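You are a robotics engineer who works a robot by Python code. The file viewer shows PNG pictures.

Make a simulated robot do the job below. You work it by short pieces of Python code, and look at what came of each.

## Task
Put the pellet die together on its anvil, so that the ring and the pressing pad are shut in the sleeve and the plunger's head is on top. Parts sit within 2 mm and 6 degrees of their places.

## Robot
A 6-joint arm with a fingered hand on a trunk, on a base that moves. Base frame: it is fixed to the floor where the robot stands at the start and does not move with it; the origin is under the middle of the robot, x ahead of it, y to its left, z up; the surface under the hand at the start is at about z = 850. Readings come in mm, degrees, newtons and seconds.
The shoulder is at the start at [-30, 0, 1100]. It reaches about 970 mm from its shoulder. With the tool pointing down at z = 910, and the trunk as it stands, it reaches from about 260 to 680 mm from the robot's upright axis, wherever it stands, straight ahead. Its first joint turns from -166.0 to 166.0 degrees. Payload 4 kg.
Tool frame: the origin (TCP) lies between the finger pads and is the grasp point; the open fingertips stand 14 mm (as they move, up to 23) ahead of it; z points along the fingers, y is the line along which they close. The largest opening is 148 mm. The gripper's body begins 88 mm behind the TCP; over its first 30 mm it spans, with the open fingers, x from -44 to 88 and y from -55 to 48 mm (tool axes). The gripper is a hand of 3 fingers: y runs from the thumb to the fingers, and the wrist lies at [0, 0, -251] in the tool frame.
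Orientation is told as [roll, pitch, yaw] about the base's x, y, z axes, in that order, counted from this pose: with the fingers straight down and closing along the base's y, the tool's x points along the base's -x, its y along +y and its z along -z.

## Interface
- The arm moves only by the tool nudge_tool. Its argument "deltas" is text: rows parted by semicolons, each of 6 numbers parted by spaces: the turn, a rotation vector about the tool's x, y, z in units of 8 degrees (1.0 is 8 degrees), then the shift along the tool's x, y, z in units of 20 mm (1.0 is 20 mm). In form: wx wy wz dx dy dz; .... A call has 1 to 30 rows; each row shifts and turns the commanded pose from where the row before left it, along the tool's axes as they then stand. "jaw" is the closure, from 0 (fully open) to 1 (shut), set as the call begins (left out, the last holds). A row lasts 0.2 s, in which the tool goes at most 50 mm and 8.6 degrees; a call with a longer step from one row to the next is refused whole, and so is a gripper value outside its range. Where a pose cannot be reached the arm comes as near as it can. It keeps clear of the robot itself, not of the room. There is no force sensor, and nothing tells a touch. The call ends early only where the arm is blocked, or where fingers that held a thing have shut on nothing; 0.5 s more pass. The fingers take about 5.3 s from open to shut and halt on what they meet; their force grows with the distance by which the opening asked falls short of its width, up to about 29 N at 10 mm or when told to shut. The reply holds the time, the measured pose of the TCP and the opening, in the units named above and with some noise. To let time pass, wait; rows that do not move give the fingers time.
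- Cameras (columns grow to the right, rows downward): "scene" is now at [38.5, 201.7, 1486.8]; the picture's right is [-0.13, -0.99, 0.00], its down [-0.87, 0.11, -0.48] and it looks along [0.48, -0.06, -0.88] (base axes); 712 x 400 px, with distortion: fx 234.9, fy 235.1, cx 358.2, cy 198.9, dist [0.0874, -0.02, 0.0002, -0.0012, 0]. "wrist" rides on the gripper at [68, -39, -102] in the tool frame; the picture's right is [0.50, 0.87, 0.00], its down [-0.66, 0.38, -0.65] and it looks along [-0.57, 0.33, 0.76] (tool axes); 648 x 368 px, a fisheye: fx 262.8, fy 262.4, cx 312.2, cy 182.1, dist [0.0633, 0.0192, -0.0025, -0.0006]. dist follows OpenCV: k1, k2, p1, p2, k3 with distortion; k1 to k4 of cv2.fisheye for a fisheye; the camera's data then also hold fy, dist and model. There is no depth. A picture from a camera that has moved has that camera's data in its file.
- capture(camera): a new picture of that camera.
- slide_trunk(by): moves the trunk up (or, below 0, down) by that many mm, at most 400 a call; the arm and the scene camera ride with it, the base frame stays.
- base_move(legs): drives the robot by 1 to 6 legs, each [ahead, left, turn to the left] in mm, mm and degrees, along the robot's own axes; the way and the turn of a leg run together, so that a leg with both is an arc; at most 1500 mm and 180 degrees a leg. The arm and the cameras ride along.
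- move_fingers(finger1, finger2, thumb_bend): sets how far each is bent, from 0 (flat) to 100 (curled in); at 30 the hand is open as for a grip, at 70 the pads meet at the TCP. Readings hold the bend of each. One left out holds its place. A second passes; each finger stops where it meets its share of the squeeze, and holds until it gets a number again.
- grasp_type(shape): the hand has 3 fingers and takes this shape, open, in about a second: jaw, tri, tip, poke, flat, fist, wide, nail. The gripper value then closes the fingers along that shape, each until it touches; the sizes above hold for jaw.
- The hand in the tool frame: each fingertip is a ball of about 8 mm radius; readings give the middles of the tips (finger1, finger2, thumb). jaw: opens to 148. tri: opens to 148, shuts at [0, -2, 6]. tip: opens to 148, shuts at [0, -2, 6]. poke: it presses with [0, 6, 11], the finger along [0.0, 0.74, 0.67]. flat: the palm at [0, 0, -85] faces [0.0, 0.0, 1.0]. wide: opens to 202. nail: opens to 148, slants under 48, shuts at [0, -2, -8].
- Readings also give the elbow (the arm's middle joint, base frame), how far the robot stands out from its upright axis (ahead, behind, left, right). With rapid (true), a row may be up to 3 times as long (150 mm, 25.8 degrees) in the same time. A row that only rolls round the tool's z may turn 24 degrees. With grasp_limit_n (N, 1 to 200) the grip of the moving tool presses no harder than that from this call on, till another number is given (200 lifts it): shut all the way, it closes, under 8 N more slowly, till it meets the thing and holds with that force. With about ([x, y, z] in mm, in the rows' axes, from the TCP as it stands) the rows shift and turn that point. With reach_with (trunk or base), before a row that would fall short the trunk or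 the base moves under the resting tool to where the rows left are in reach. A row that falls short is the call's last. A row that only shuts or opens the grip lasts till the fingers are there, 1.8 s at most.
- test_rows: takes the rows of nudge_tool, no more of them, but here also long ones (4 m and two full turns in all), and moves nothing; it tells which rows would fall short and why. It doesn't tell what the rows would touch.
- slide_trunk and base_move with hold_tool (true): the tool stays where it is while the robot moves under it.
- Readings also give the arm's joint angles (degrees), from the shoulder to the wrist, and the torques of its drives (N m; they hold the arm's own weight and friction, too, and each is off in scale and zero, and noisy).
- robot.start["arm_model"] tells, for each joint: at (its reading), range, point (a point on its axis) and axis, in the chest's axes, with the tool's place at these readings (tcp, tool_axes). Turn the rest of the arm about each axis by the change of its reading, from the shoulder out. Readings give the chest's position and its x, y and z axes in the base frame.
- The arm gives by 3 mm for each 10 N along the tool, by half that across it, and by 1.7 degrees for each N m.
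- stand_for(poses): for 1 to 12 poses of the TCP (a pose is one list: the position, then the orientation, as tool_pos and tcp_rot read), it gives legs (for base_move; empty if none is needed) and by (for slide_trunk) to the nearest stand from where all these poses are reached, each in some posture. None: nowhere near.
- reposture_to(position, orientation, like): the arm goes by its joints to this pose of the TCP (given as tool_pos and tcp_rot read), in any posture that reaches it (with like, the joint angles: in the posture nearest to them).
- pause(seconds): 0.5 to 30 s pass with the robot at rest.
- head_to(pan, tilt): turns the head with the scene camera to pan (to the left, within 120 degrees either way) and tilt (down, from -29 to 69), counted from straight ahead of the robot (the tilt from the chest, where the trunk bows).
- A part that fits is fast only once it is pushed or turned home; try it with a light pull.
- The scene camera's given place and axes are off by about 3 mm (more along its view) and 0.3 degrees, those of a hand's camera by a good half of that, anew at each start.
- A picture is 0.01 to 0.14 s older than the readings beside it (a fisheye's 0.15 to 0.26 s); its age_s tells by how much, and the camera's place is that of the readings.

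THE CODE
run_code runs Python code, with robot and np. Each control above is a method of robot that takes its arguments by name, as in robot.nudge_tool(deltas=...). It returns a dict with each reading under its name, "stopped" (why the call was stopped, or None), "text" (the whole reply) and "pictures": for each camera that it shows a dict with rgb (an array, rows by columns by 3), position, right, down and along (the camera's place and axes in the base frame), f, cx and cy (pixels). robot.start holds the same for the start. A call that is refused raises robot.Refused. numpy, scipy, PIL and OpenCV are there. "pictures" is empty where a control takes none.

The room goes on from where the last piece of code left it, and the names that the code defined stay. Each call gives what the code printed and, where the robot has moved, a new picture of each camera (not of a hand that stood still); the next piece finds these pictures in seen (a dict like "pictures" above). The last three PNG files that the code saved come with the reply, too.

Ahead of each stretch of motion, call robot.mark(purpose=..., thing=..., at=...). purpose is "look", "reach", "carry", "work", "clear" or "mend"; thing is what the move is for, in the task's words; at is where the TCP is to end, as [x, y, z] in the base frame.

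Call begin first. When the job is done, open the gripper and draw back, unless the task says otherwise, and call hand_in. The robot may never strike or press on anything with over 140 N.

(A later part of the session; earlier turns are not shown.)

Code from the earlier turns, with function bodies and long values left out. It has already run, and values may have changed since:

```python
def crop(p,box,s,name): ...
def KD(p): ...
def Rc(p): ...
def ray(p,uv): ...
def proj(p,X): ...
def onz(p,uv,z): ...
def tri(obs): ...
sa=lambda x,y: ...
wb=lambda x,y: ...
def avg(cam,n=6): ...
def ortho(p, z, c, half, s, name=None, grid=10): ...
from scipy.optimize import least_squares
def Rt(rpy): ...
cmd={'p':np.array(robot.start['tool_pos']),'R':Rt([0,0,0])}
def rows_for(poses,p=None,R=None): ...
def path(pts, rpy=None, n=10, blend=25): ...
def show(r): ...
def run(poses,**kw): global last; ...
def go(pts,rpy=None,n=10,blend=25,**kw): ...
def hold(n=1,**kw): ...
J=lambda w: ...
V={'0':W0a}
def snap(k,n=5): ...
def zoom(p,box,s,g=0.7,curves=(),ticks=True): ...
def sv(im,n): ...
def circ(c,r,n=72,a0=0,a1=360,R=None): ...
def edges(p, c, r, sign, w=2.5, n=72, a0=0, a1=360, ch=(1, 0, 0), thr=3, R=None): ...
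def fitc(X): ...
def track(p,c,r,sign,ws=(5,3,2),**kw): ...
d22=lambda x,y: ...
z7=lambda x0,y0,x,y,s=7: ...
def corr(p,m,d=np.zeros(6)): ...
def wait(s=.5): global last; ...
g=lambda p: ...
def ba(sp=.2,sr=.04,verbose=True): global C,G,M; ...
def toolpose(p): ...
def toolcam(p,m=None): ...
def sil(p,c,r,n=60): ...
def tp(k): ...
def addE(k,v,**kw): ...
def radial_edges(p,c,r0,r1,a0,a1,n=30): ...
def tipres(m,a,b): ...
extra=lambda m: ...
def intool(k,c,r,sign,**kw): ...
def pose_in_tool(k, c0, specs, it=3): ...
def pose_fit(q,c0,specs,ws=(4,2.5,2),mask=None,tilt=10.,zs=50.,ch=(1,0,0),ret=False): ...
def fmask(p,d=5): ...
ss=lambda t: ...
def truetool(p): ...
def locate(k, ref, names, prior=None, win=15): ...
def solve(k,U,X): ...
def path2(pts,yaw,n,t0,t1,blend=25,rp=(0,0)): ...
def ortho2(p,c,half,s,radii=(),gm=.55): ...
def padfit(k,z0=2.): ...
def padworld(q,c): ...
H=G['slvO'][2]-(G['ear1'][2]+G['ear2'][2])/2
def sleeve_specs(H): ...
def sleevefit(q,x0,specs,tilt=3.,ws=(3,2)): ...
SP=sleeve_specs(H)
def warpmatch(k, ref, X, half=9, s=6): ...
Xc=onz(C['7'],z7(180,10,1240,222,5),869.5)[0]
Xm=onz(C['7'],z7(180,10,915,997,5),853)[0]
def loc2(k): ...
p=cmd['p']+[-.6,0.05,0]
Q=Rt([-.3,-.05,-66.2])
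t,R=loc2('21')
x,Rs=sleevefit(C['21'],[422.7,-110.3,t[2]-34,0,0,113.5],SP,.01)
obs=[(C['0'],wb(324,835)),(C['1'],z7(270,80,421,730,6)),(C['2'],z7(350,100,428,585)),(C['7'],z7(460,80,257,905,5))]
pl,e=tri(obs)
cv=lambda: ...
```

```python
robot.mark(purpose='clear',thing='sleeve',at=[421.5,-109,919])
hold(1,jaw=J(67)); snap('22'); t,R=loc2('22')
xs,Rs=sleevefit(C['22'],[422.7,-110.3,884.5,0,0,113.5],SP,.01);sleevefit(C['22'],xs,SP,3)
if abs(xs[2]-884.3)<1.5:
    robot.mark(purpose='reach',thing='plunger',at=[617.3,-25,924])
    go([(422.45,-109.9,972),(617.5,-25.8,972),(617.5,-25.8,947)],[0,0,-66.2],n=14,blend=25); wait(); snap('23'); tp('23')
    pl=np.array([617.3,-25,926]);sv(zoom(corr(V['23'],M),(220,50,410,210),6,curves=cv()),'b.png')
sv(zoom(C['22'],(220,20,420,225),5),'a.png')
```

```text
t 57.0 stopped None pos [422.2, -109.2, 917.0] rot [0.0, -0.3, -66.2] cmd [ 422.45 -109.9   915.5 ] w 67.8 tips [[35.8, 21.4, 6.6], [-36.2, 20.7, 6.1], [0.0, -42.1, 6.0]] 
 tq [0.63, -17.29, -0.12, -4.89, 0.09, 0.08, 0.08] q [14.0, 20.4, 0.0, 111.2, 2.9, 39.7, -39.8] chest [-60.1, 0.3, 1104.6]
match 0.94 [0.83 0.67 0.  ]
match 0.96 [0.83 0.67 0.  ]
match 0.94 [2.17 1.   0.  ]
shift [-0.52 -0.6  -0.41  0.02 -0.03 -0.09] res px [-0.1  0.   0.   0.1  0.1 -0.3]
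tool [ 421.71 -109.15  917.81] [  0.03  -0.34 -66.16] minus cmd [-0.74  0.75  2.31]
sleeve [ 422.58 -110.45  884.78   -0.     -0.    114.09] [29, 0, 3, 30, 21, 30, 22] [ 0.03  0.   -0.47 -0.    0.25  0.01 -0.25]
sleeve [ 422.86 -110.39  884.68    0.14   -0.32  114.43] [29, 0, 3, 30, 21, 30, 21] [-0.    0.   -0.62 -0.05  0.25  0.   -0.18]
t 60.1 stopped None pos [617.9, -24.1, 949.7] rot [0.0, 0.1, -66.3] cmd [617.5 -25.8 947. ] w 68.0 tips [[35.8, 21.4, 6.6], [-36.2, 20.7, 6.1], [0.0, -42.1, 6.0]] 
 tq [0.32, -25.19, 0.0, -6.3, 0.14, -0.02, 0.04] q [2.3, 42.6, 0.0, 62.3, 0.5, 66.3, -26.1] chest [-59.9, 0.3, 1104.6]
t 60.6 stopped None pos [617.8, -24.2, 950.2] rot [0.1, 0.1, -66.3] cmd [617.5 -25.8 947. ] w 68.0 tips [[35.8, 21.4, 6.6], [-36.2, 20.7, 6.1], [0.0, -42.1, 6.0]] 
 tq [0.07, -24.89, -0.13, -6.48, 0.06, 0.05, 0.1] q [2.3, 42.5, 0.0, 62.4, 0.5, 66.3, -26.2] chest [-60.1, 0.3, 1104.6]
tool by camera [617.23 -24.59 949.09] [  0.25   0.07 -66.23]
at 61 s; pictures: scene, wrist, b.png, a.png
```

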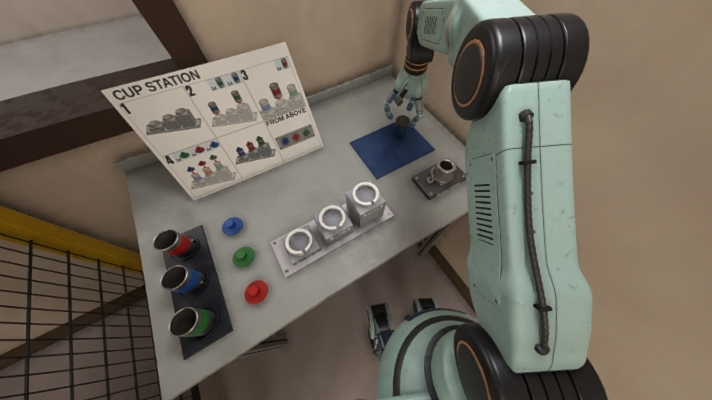

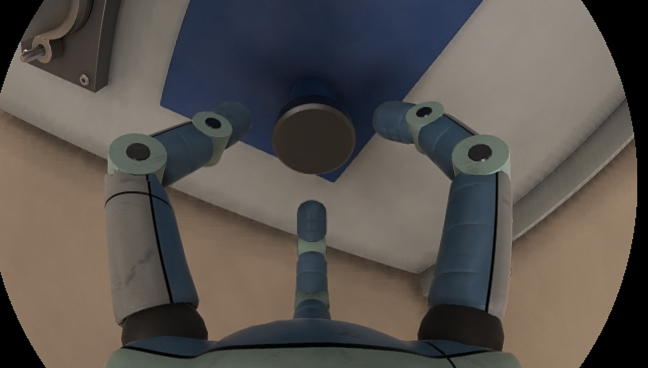

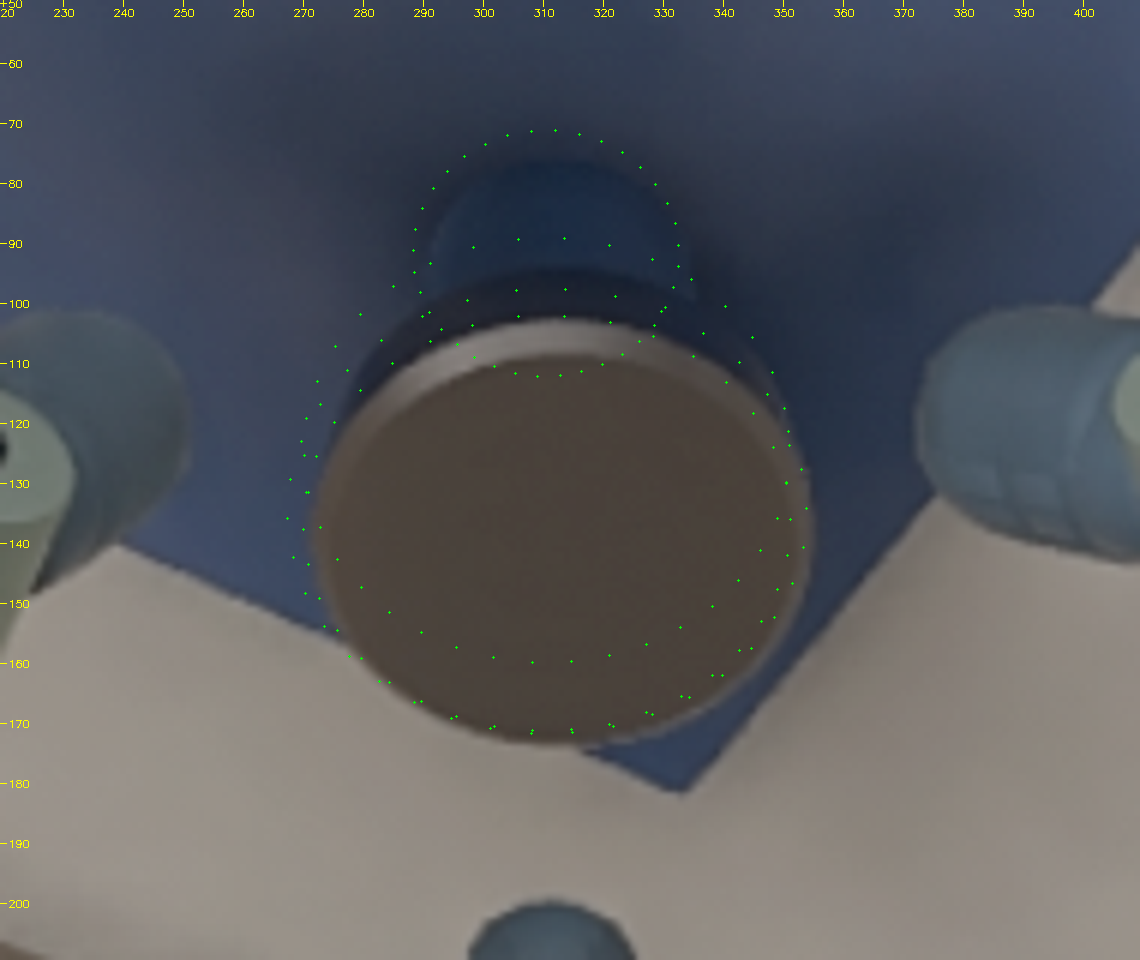

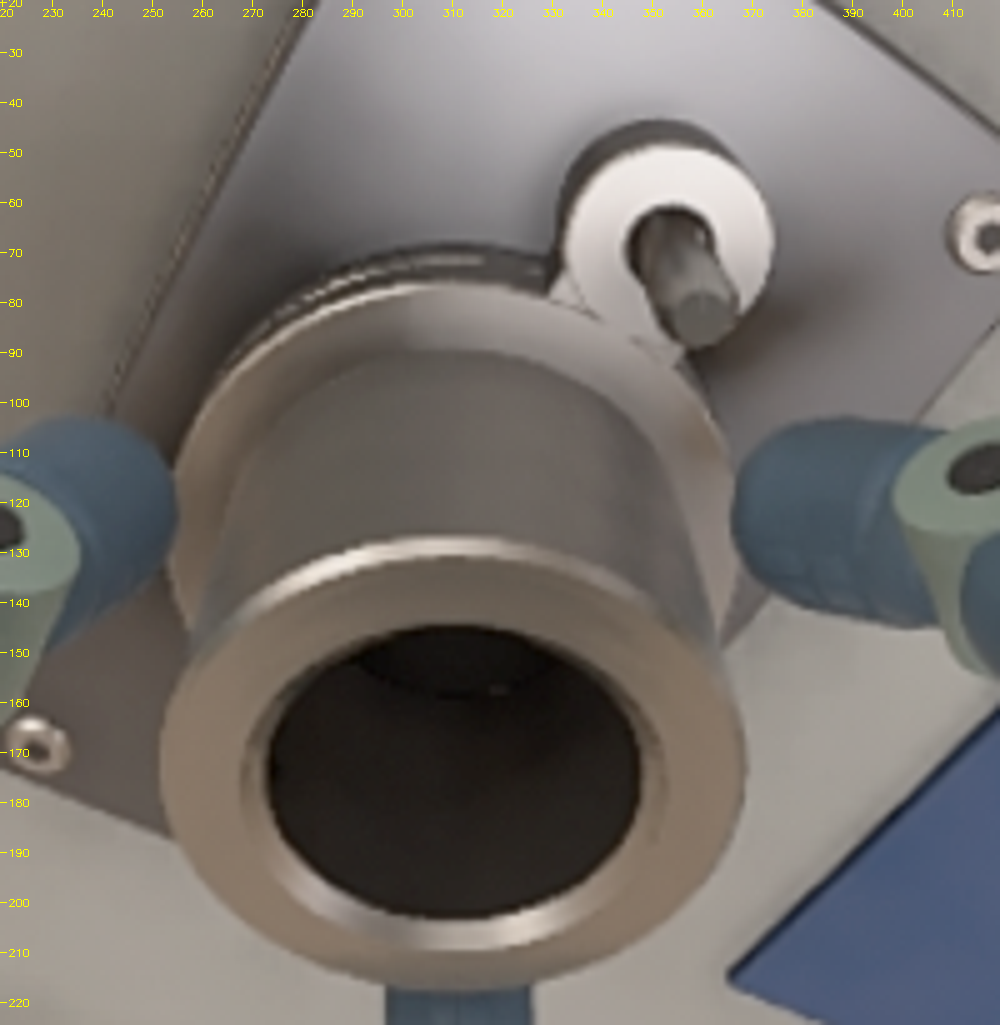

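```python
U=[warpmatch('23','2b',x,h) for x,h in((G['s4'],7),(Xm,10))];solve('23',U,[G['s4'],Xm])
def pledges(q,c,r1,r2,w,far=(-1,(1,0,0)),fa=50):
    az=np.degrees(np.arctan2(*(q['position']-c)[1::-1]))
    return edges(q,c-[0,0,2],r2,1,w,30,az-55,az+55,thr=2.5),edges(q,c,r1,far[0],w,30,az+180-fa,az+180+fa,ch=far[1],thr=2.5)
x=np.array([619.3,-25,925.5,21.4,23.4]);vs=('2b','7','10','23')
for w in(4,2.5,2):
    Es=[pledges(C[v],x[:3],x[3],x[4],w,(-1,(0,0,1))) for v in vs]
    f=lambda x:np.r_[np.concatenate([np.r_[np.hypot(*(onz(C[v],a,x[2]-2)[:,:2]-x[:2]).T)-x[4],np.hypot(*(onz(C[v],b,x[2])[:,:2]-x[:2]).T)-x[3]] for v,(a,b) in zip(vs,Es)]),(x[4]-x[3]-2)*3]
    s=least_squares(f,x,loss='soft_l1',f_scale=.3);x=s.x
print(x,np.median(abs(s.fun)),[(len(a),len(b)) for a,b in Es]);pl=x[:3];PL=x
cv=lambda:[circ(pl,PL[3],36),circ(pl-[0,0,2],PL[4],36),circ(pl-[0,0,14],PL[4],36),circ((*pl[:2],856.5),17.1,36)]
sv(np.hstack([zoom(C['23'],(260,65,365,185),5,curves=cv()),zoom(C['7'],(455,180,545,300),5,curves=cv()),zoom(C['10'],(195,195,290,315),5,curves=cv())]),'a.png')
sv(zoom(C['23'],(0,0,130,100),8,curves=[circ((*xs[:2],872.5),33.5,90)]),'b.png')
```

```text
match 0.92 [3.  0.5 0. ]
match 0.58 [ 2.33 -0.33  0.  ]
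shift [-2.24  0.63  0.75  0.   -0.04  0.01] res px [-0.4  0.1  0.3 -0.1]
tool [614.93 -23.97 949.8 ] [  0.22   0.09 -66.24] minus cmd [-2.57  1.83  2.8 ]
[618.94 -25.43 925.02  21.98  23.92] 0.26990798274767513 [(30, 30), (30, 30), (29, 30), (30, 29)]
at 61 s; pictures: a.png, b.png
```

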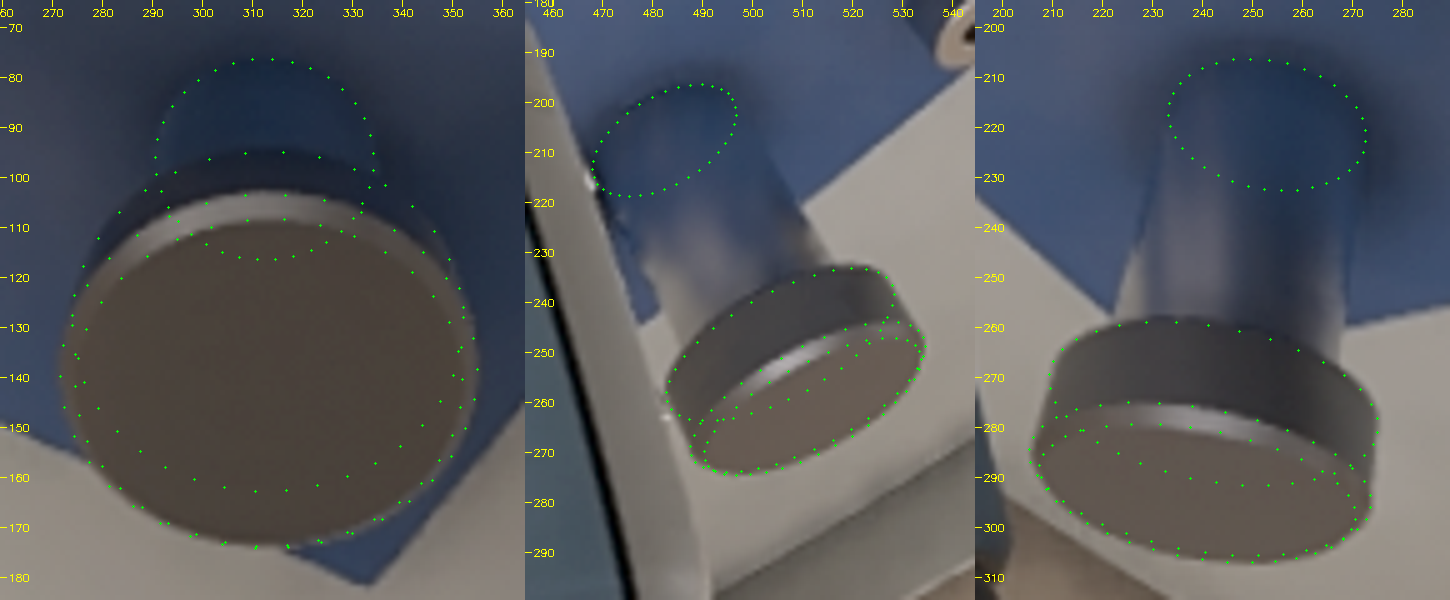

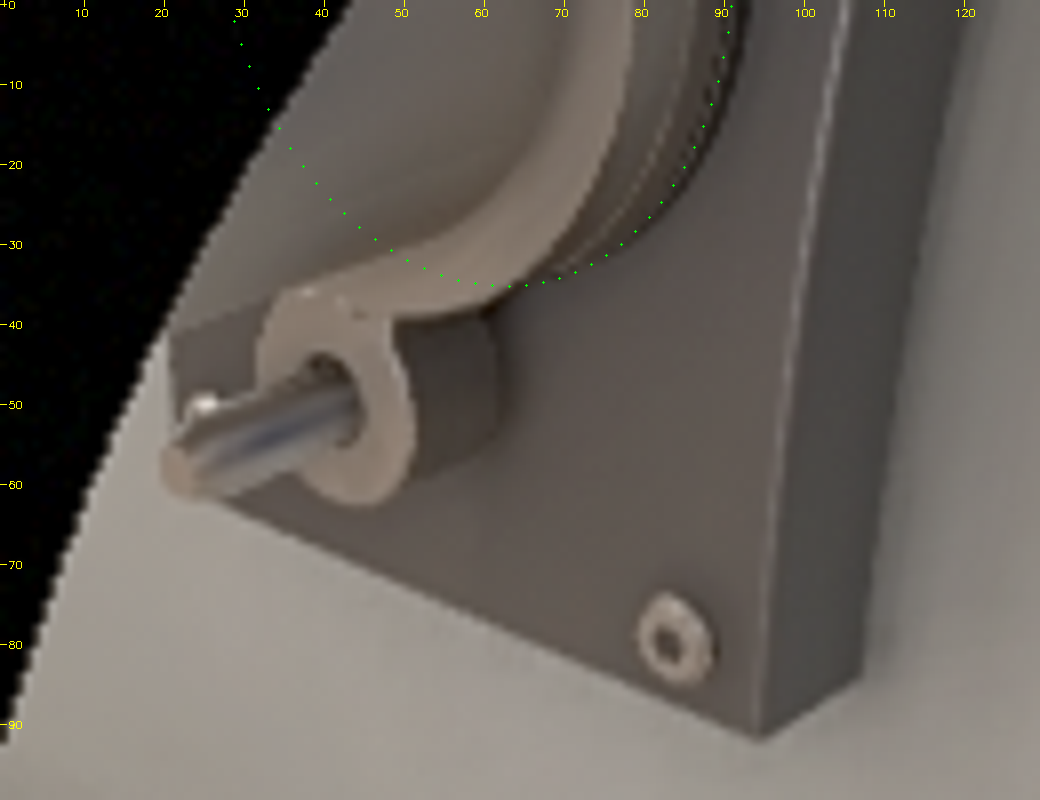

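```python
robot.mark(purpose='reach',thing='plunger',at=[619,-25.4,923])
go([(621.1,-27.2,938),(621.1,-27.2,920.6)],n=5,blend=5,jaw=J(58))
hold(1,jaw=1,grasp_limit_n=26); snap('24'); tp('24')
robot.mark(purpose='carry',thing='plunger',at=[422.6,-110.4,956])
go([(621.1,-27.2,934)],n=4); wait(); snap('25'); tp('25')
sv(np.hstack([zoom(V[k],(235,70,395,215),4.6,g=.55) for k in('24','25')]),'a.png')
```

```text
t 62.1 stopped None pos [620.1, -27.3, 922.4] rot [0.0, 0.1, -66.3] cmd [621.1 -27.2 920.6] w 58.0 tips [[32.4, 18.8, 6.5], [-33.7, 19.3, 6.2], [-0.3, -36.3, 5.3]] 
 tq [-0.33, -25.33, -0.15, -6.24, 0.04, 0.0, 0.12] q [2.5, 44.8, 0.0, 62.6, 0.6, 63.9, -26.4] chest [-60.1, 0.3, 1104.6]
t 64.0 stopped None pos [620.6, -26.9, 922.4] rot [0.0, 0.2, -66.3] cmd [621.1 -27.2 920.6] w 41.6 tips [[25.8, 15.4, 6.2], [-24.8, 14.1, 4.7], [-0.6, -26.8, 5.3]] 
 tq [0.41, -26.63, -0.17, -8.07, -0.08, -0.4, 0.13] q [2.5, 44.9, 0.0, 62.4, 0.6, 64.0, -26.5] chest [-60.1, 0.3, 1104.6]
tool by camera [619.89 -26.25 922.63] [  0.02   0.15 -66.25]
t 65.8 stopped None pos [621.2, -27.1, 936.0] rot [0.0, 0.1, -66.3] cmd [621.1 -27.2 934. ] w 41.5 tips [[25.8, 15.4, 6.2], [-24.8, 14.1, 4.7], [-0.6, -26.8, 5.3]] 
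 tq [0.02, -29.29, -0.14, -7.98, 0.08, 0.0, 0.12] q [2.5, 44.1, 0.0, 61.5, 0.5, 65.5, -26.4] chest [-59.6, 0.3, 1104.7]
t 66.3 stopped None pos [621.1, -27.1, 935.9] rot [0.0, 0.1, -66.3] cmd [621.1 -27.2 934. ] w 41.5 tips [[25.8, 15.4, 6.2], [-24.8, 14.1, 4.7], [-0.6, -26.8, 5.3]] 
 tq [0.15, -28.84, -0.07, -8.44, 0.07, 0.08, 0.12] q [2.5, 44.1, 0.0, 61.5, 0.5, 65.5, -26.4] chest [-59.6, 0.3, 1104.7]
tool by camera [620.8  -26.98 936.67] [  0.05   0.06 -66.25]
at 66 s; pictures: scene, wrist, a.png
```

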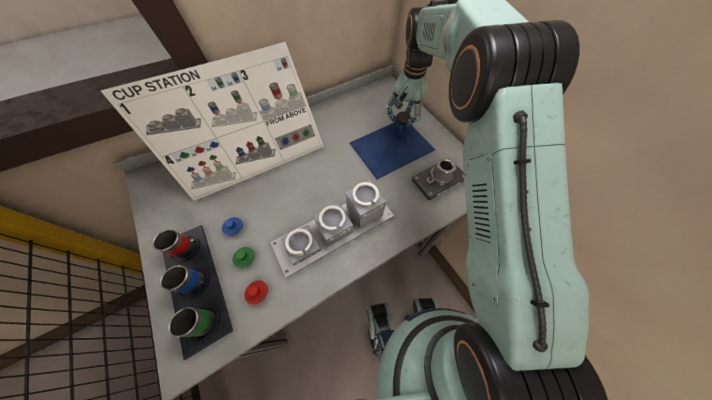

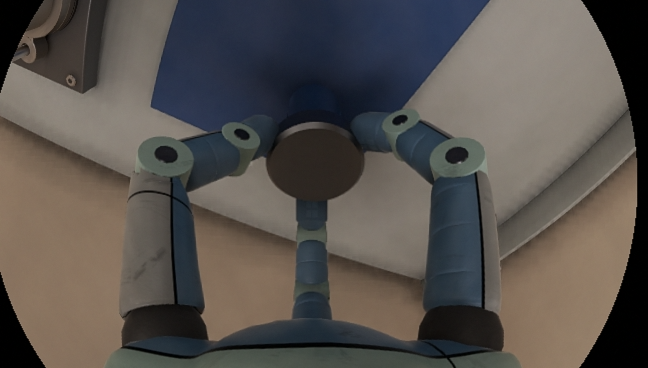

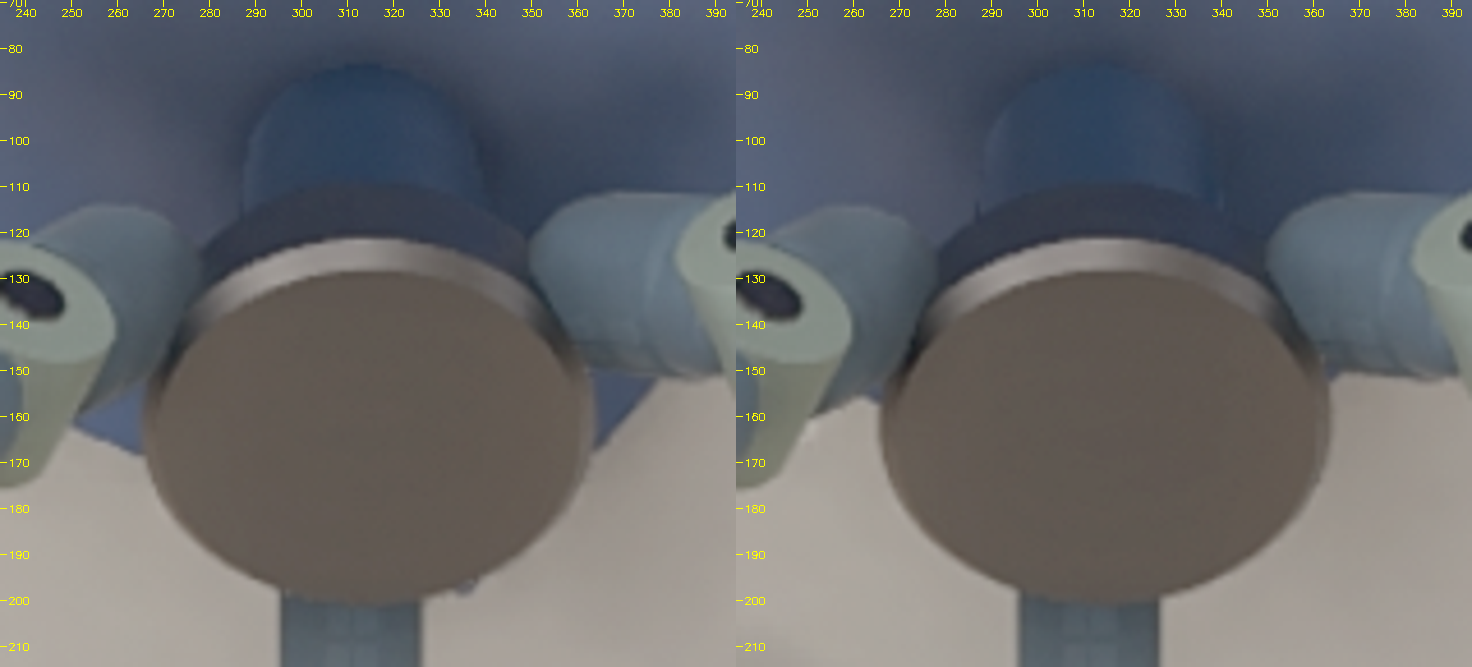

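```python
def plfit(q,t):
    c=t+[0,0,2.]
    for w in(5,3,2):
        a,b=pledges(q,c,PL[3],PL[4],w,(-1,(0,0,1)),fa=75)
        c=least_squares(lambda x:np.r_[np.hypot(*(onz(q,a,x[2]-2)[:,:2]-x[:2]).T)-PL[4],np.hypot(*(onz(q,b,x[2])[:,:2]-x[:2]).T)-PL[3],(x[2]-t[2]-2)*1],c,loss='soft_l1',f_scale=.3).x
    print('head top',c,'minus tool',c-t);return c
q=corr(V['25'],M);t,R=truetool(q);off=plfit(q,t)-t
tg=xs[:2]-off[:2]-[-.9,.9];print(tg)
go([(615,-29,1022),(*tg,1022),(*tg,1001.5)],n=16,blend=40); wait(); snap('26'); tp('26')
q=corr(V['26'],M);t,R=truetool(q);hp=plfit(q,t)
sv(zoom(q,(230,0,420,215),5.5,g=.6,curves=[circ(G[k],2.5,12) for k in('pt1','s1')]+[circ(xs[:3]+[0,0,H-.3],27.05,48)]),'a.png')
```

```text
tool [620.8  -26.98 936.67] [  0.05   0.06 -66.25] minus cmd [-0.3   0.22  2.67]
head top [621.82 -25.78 939.89] minus tool [1.02 1.2  3.23]
[ 422.46 -112.55]
t 69.9 stopped None pos [420.9, -112.2, 1002.8] rot [0.0, 0.1, -66.3] cmd [ 422.46 -112.55 1001.5 ] w 41.5 tips [[25.8, 15.4, 6.2], [-23.9, 15.1, 4.9], [-0.6, -26.3, 4.5]] 
 tq [0.73, -18.2, -0.18, -7.79, 0.05, -0.03, 0.09] q [14.9, 12.4, 0.0, 107.1, 3.0, 52.0, -40.3] chest [-59.8, 0.2, 1104.6]
t 70.4 stopped None pos [421.1, -112.3, 1002.6] rot [0.0, 0.1, -66.3] cmd [ 422.46 -112.55 1001.5 ] w 41.5 tips [[25.8, 15.4, 6.2], [-23.9, 15.1, 4.9], [-0.6, -26.3, 4.5]] 
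 tq [0.65, -18.72, -0.26, -7.64, 0.03, 0.11, 0.13] q [14.9, 12.4, 0.0, 107.1, 3.0, 52.0, -40.3] chest [-59.8, 0.2, 1104.6]
tool by camera [ 420.87 -111.13 1001.57] [  0.03   0.05 -66.27]
tool [ 420.87 -111.13 1001.57] [  0.03   0.05 -66.27] minus cmd [-1.59  1.41  0.07]
head top [ 422.28 -109.79 1004.46] minus tool [1.41 1.34 2.89]
at 70 s; pictures: scene, wrist, a.png
```

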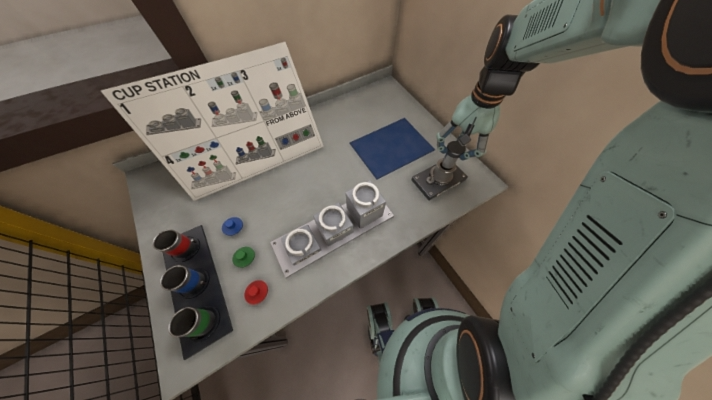

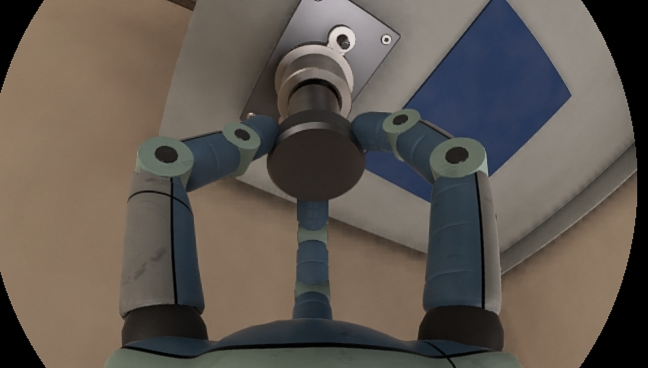

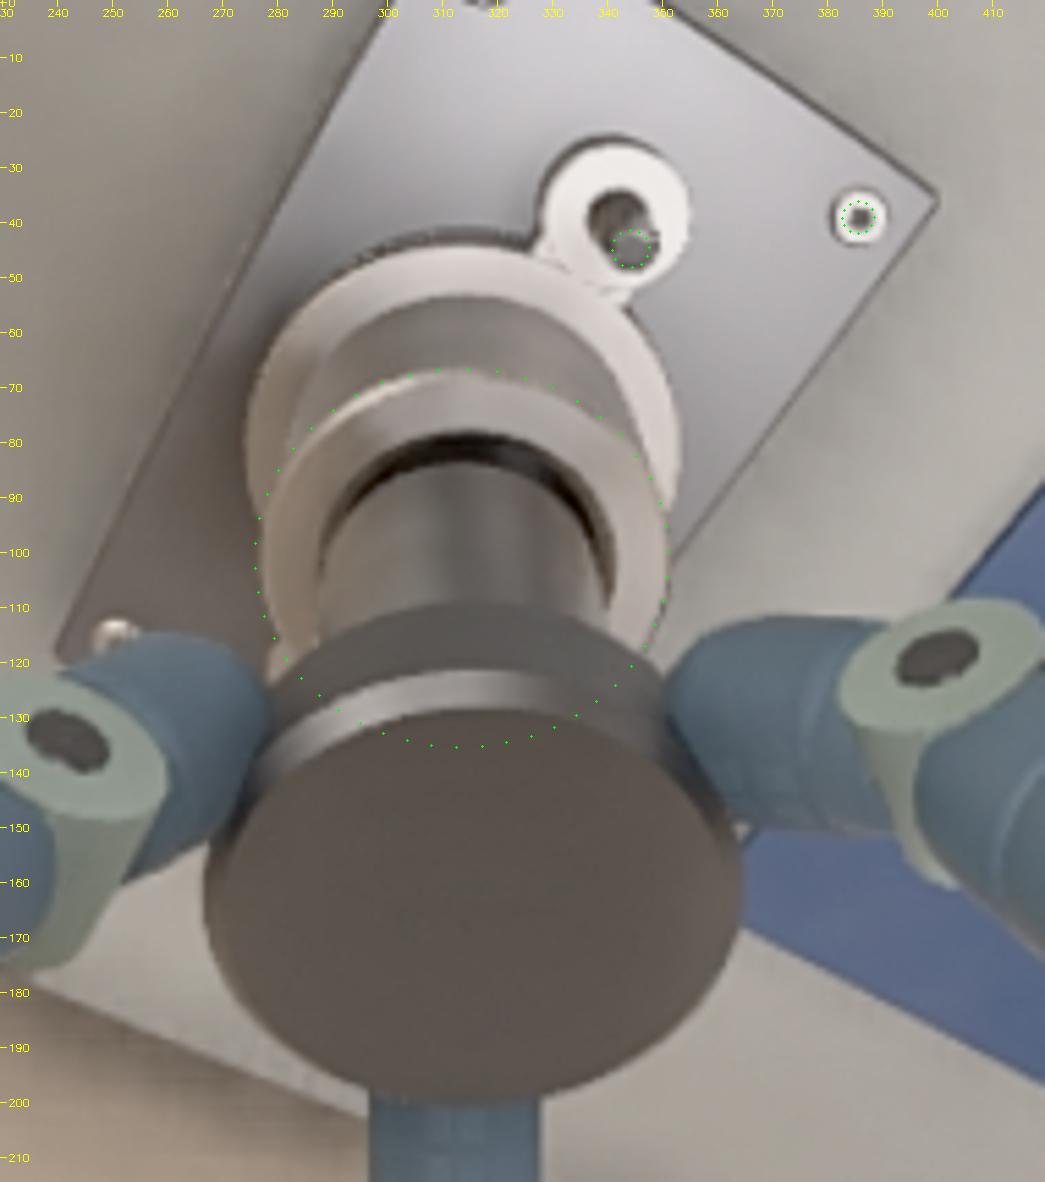

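```python
t,R=loc2('26');q=C['26'];hp=plfit(q,t)
def cfit(c,r,sg,a0,a1,w=2.5):
    E=edges(q,c,r,sg,w,50,a0,a1,thr=2);u=least_squares(lambda u:np.hypot(*(onz(q,E,c[2])[:,:2]-u).T)-r,c[:2],loss='cauchy',f_scale=.2);print(u.x,c[2],len(E),np.median(abs(u.fun)));return u.x
b=cfit(np.r_[hp[:2],hp[2]-68.5],17.1,1,143.7-80,143.7+80)
m=cfit(xs[:3]+[0,0,H-1.4],17.6,-1,143.7-65,143.7+65)
print('shift',m-b,xs[:2]-b)
```

```text
match 0.94 [0.67 0.33 0.  ]
match 0.8 [1.   0.67 0.  ]
match 1.0 [-0.33 -0.17  0.  ]
shift [-0.97 -0.53  0.56 -0.02  0.01  0.03] res px [ 0.1 -0.  -0.4 -0.1  0.1  0.2]
tool [ 419.9  -111.67 1002.13] [  0.05   0.06 -66.3 ] minus cmd [-2.56  0.88  0.63]
head top [ 421.32 -110.33 1005.01] minus tool [1.41 1.34 2.89]
[ 420.8  -110.67] 936.514178032836 50 0.0586496990418528
[ 421.75 -109.1 ] 925.8734471188845 38 0.18453893909721408
shift [0.95 1.57] [1.78 0.22]
at 70 s; pictures: none, as the robot has not moved
```

```python
robot.mark(purpose='carry',thing='plunger',at=[421.2,-111.7,955])
p=cmd['p']+[.8,.1,0];Q=cmd['R']
r=run([(p+[0,0,-d],Q) for d in(1.5,4,7,10,13,16)])
if r['stopped'] is None and r['joint torques'][3]<-6.0 and r['tool_pos'][2]-cmd['p'][2]<4:
    run([(p+[-.4*(d-16)/32,0,-d],Q) for d in(19,23.5,28.5,33.5,38,41.5,44.5,46.5,48,48.8)])
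wait(); snap('27'); t,R=loc2('27');hp=plfit(C['27'],t)
sv(zoom(C['27'],(230,0,420,215),5.5,g=.6,curves=[circ(G[k],2.5,12) for k in('pt1','s1')]+[circ(xs[:3]+[0,0,H-.3],27.05,48)]),'a.png')
```

```text
t 71.8 stopped None pos [423.7, -112.2, 985.4] rot [0.0, 0.1, -66.3] cmd [ 423.26 -112.45  985.5 ] w 41.7 tips [[25.8, 15.4, 6.2], [-23.9, 15.1, 4.9], [-0.6, -26.3, 4.5]] 
 tq [1.04, -19.25, -0.16, -7.23, 0.15, -0.09, 0.06] q [14.8, 14.0, 0.0, 107.7, 3.0, 49.9, -40.3] chest [-59.8, 0.2, 1104.6]
t 74.2 stopped None pos [422.5, -111.3, 957.7] rot [0.2, 0.1, -66.3] cmd [ 422.85 -112.45  952.7 ] w 41.9 tips [[25.8, 15.4, 6.2], [-23.9, 15.1, 4.9], [-0.6, -26.3, 4.5]] 
 tq [0.85, -15.79, -0.15, -4.71, 0.21, -0.1, 0.04] q [14.6, 16.6, 0.0, 109.5, 3.4, 45.4, -40.6] chest [-60.3, 0.3, 1104.7]
t 74.7 stopped None pos [422.4, -111.4, 957.7] rot [0.2, 0.1, -66.3] cmd [ 422.85 -112.45  952.7 ] w 41.9 tips [[25.8, 15.4, 6.2], [-23.9, 15.1, 4.9], [-0.6, -26.3, 4.5]] 
 tq [0.41, -15.55, -0.09, -4.72, 0.12, 0.0, 0.1] q [14.7, 16.6, 0.0, 109.5, 3.4, 45.4, -40.6] chest [-60.3, 0.3, 1104.6]
match 0.98 [ 1.   -0.17  0.  ]
match 0.95 [ 1.17 -0.    0.  ]
match 1.0 [1.83 0.67 0.  ]
shift [-0.74  0.21 -0.62  0.01 -0.03 -0.01] res px [ 0.1  0.  -0.1 -0.1 -0.  -0. ]
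tool [ 420.97 -111.15  956.92] [  0.28   0.04 -66.35] minus cmd [-1.88  1.3   4.22]
head top [ 422.56 -109.75  960.45] minus tool [1.59 1.4  3.53]
at 75 s; pictures: scene, wrist, a.png
```

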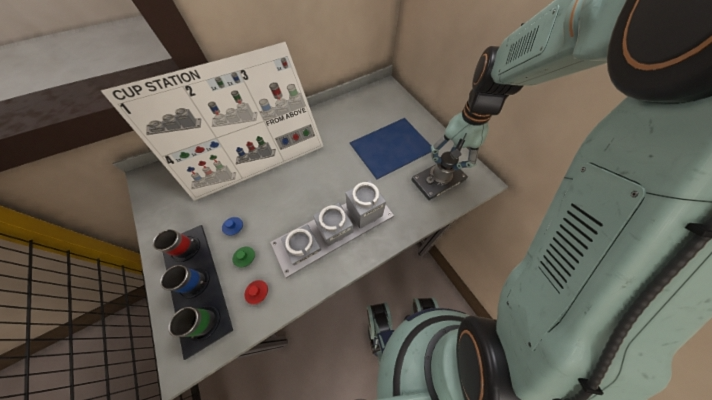

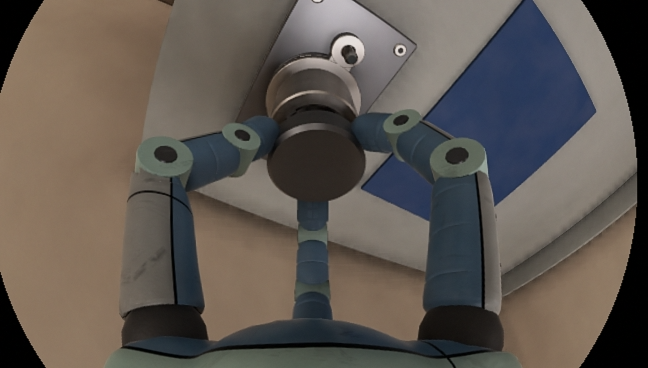

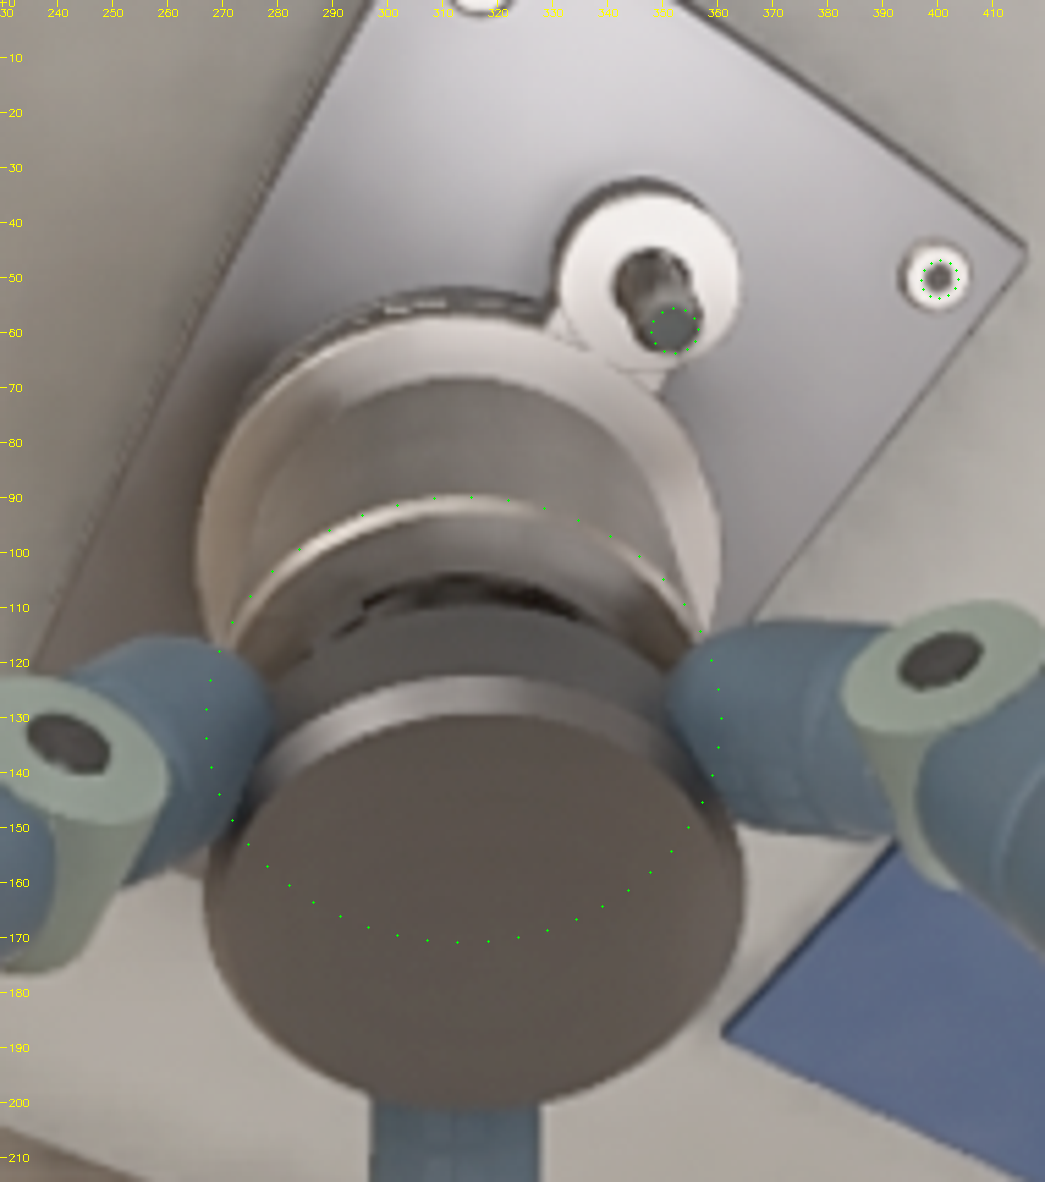

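```python
robot.mark(purpose='clear',thing='plunger',at=[422,-111,955])
hold(1,jaw=J(62)); snap('28'); t,R=loc2('28')
def plfree(q,c):
    c=np.array(c,float)
    for w in(5,3,2):
        a,b=pledges(q,c,PL[3],PL[4],w,(-1,(0,0,1)),fa=75)
        c=least_squares(lambda x:np.r_[np.hypot(*(onz(q,a,x[2]-2)[:,:2]-x[:2]).T)-PL[4],np.hypot(*(onz(q,b,x[2])[:,:2]-x[:2]).T)-PL[3]],c,loss='soft_l1',f_scale=.3).x
    print('head top',c);return c
plfree(C['27'],hp);h28=plfree(C['28'],hp);plfree(corr(V['24'],M),(621,-25,925.5));plfree(C['23'],pl)
sv(zoom(C['28'],(230,0,420,215),5.5,g=.6,curves=[circ(G[k],2.5,12) for k in('pt1','s1')]+[circ(xs[:3]+[0,0,H-.3],27.05,48),circ(hp,PL[3],48)]),'a.png')
# pad's top inside the bore, before the plunger went in
sv(zoom(C['22'],(270,130,350,180),12,g=.4,curves=[circ((422.7,-110.7,888.1),16.5,72)]),'b.png')
```

```text
t 75.7 stopped None pos [422.9, -112.8, 953.6] rot [0.1, 0.1, -66.3] cmd [ 422.85 -112.45  952.7 ] w 62.2 tips [[33.4, 19.7, 5.6], [-33.9, 20.3, 6.3], [-0.3, -39.6, 6.2]] 
 tq [0.45, -16.36, -0.18, -5.55, -0.03, 0.11, 0.17] q [14.6, 16.9, 0.0, 109.5, 3.3, 45.1, -40.5] chest [-60.1, 0.3, 1104.6]
match 0.97 [ 0.83 -0.5   0.  ]
match 0.96 [ 1.   -0.17  0.  ]
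match 1.0 [1.33 0.67 0.  ]
shift [-0.59  0.47 -0.66  0.   -0.02  0.04] res px [ 0.3 -0.1 -0.2 -0.1 -0.1  0.1]
tool [ 421.06 -111.34  954.62] [  0.05   0.04 -66.33] minus cmd [-1.79  1.1   1.92]
head top [ 422.49 -109.69  960.58]
head top [ 422.09 -110.08  961.66]
head top [620.7  -25.01 926.25]
head top [618.3  -25.3  925.76]
at 76 s; pictures: scene, wrist, a.png, b.png
```

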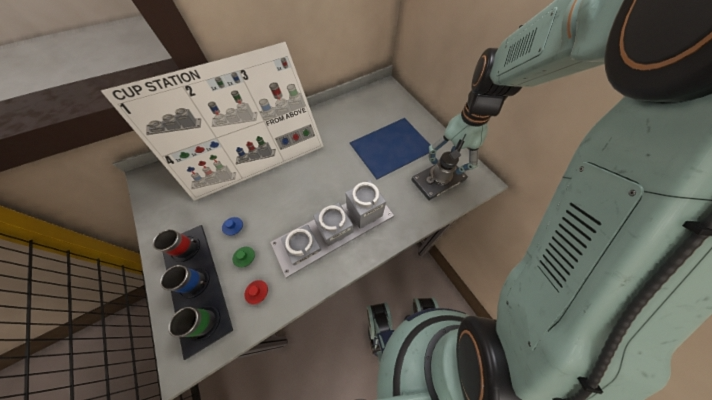

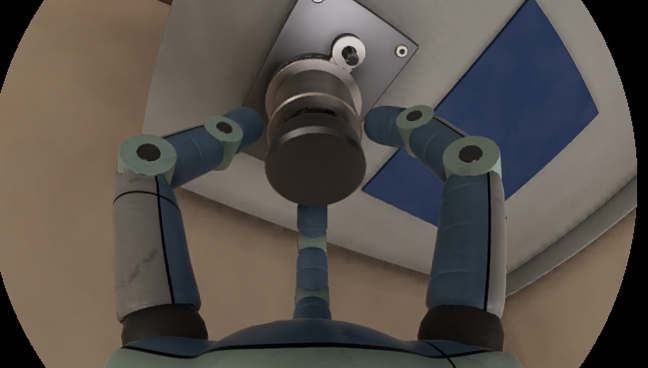

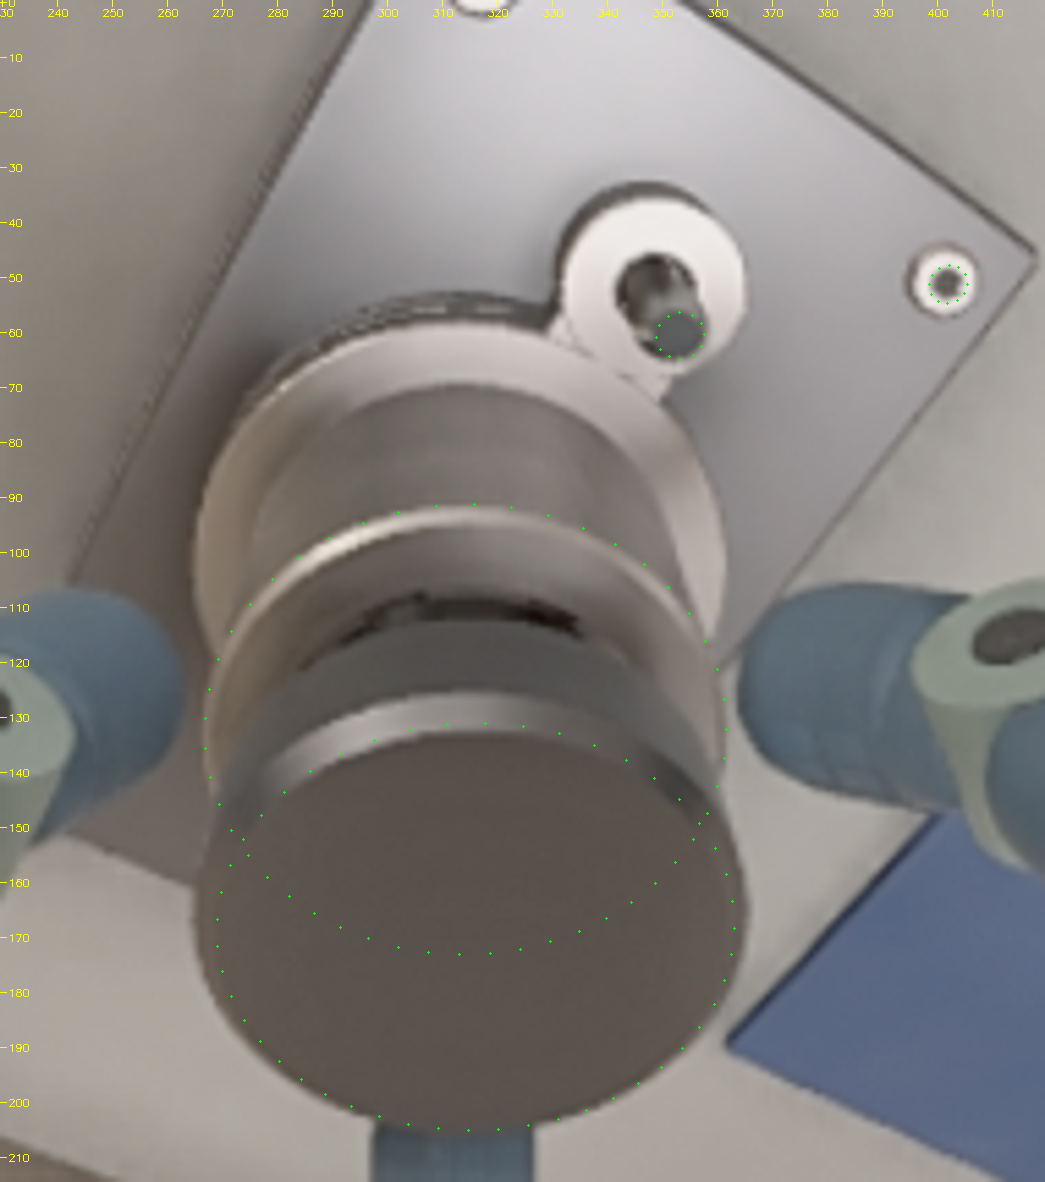

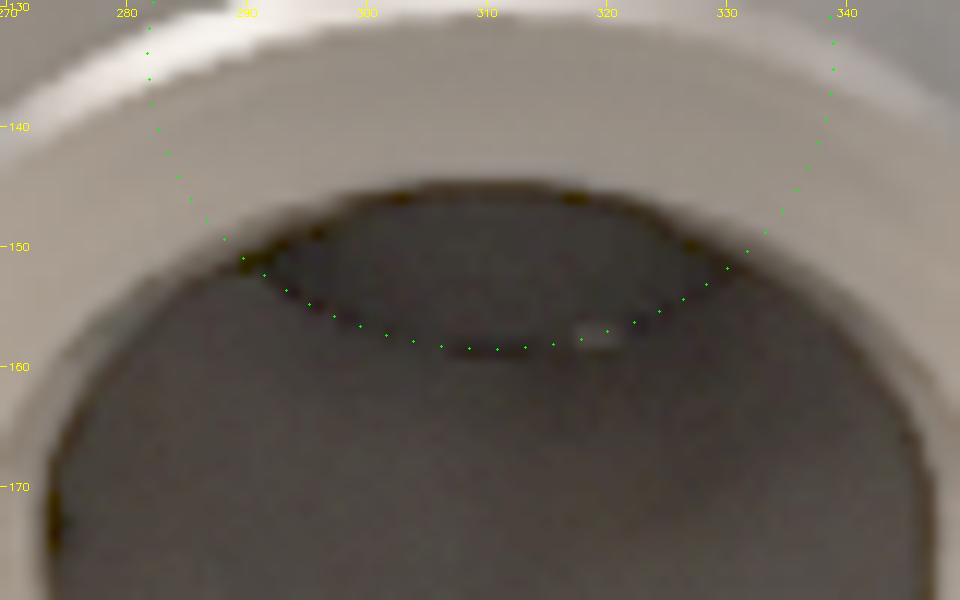

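```python
robot.mark(purpose='clear',thing='pellet die',at=[370,-75,1070])
go([(422.8,-112.4,1015),(370,-75,1070)],n=9,blend=25,jaw=J(110)); wait(); snap('29')
t,R=loc2('29');q=C['29'];h=plfree(q,h28)
sv(zoom(q,(240,50,400,215),6,g=.7,curves=[circ(G[k],2.5,12) for k in('pt1','pt2')]+[circ(xs[:3]+[0,0,H-.3],27.05,36),circ((*xs[:2],960.6),PL[3],36)]),'a.png')
sv(zoom(avg('scene'),(150,90,520,340),3.5),'b.png')
```

```text
t 78.0 stopped None pos [368.6, -75.3, 1071.0] rot [0.1, 0.1, -66.3] cmd [ 370.  -75. 1070.] w 109.2 tips [[53.8, 31.7, 6.1], [-54.1, 31.3, 6.4], [0.7, -62.8, 6.7]] 
 tq [0.65, -11.53, -0.09, -6.52, 0.17, 0.16, 0.06] q [11.8, -0.7, 0.0, 112.7, 2.2, 59.3, -36.5] chest [-60.0, 0.3, 1104.6]
t 78.5 stopped None pos [368.7, -75.4, 1071.0] rot [0.1, 0.1, -66.3] cmd [ 370.  -75. 1070.] w 109.2 tips [[53.8, 31.7, 6.1], [-54.1, 31.3, 6.4], [0.7, -62.8, 6.7]] 
 tq [0.3, -11.62, 0.01, -6.25, 0.04, 0.06, 0.09] q [11.8, -0.6, 0.0, 112.7, 2.2, 59.4, -36.5] chest [-60.1, 0.3, 1104.6]
match 0.9 [ 0.17 -0.    0.  ]
match 0.75 [0.17 1.17 0.  ]
match 0.99 [-0.33 -0.    0.  ]
shift [-0.18 -0.35  0.26 -0.    0.01  0.  ] res px [ 0.2 -0.3 -0.6  0.3  0.1  0. ]
tool [ 367.88  -74.3  1071.93] [  0.11   0.   -66.35] minus cmd [-2.12  0.7   1.93]
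head top [ 420.91 -109.31  964.02]
at 78 s; pictures: scene, wrist, a.png, b.png
```

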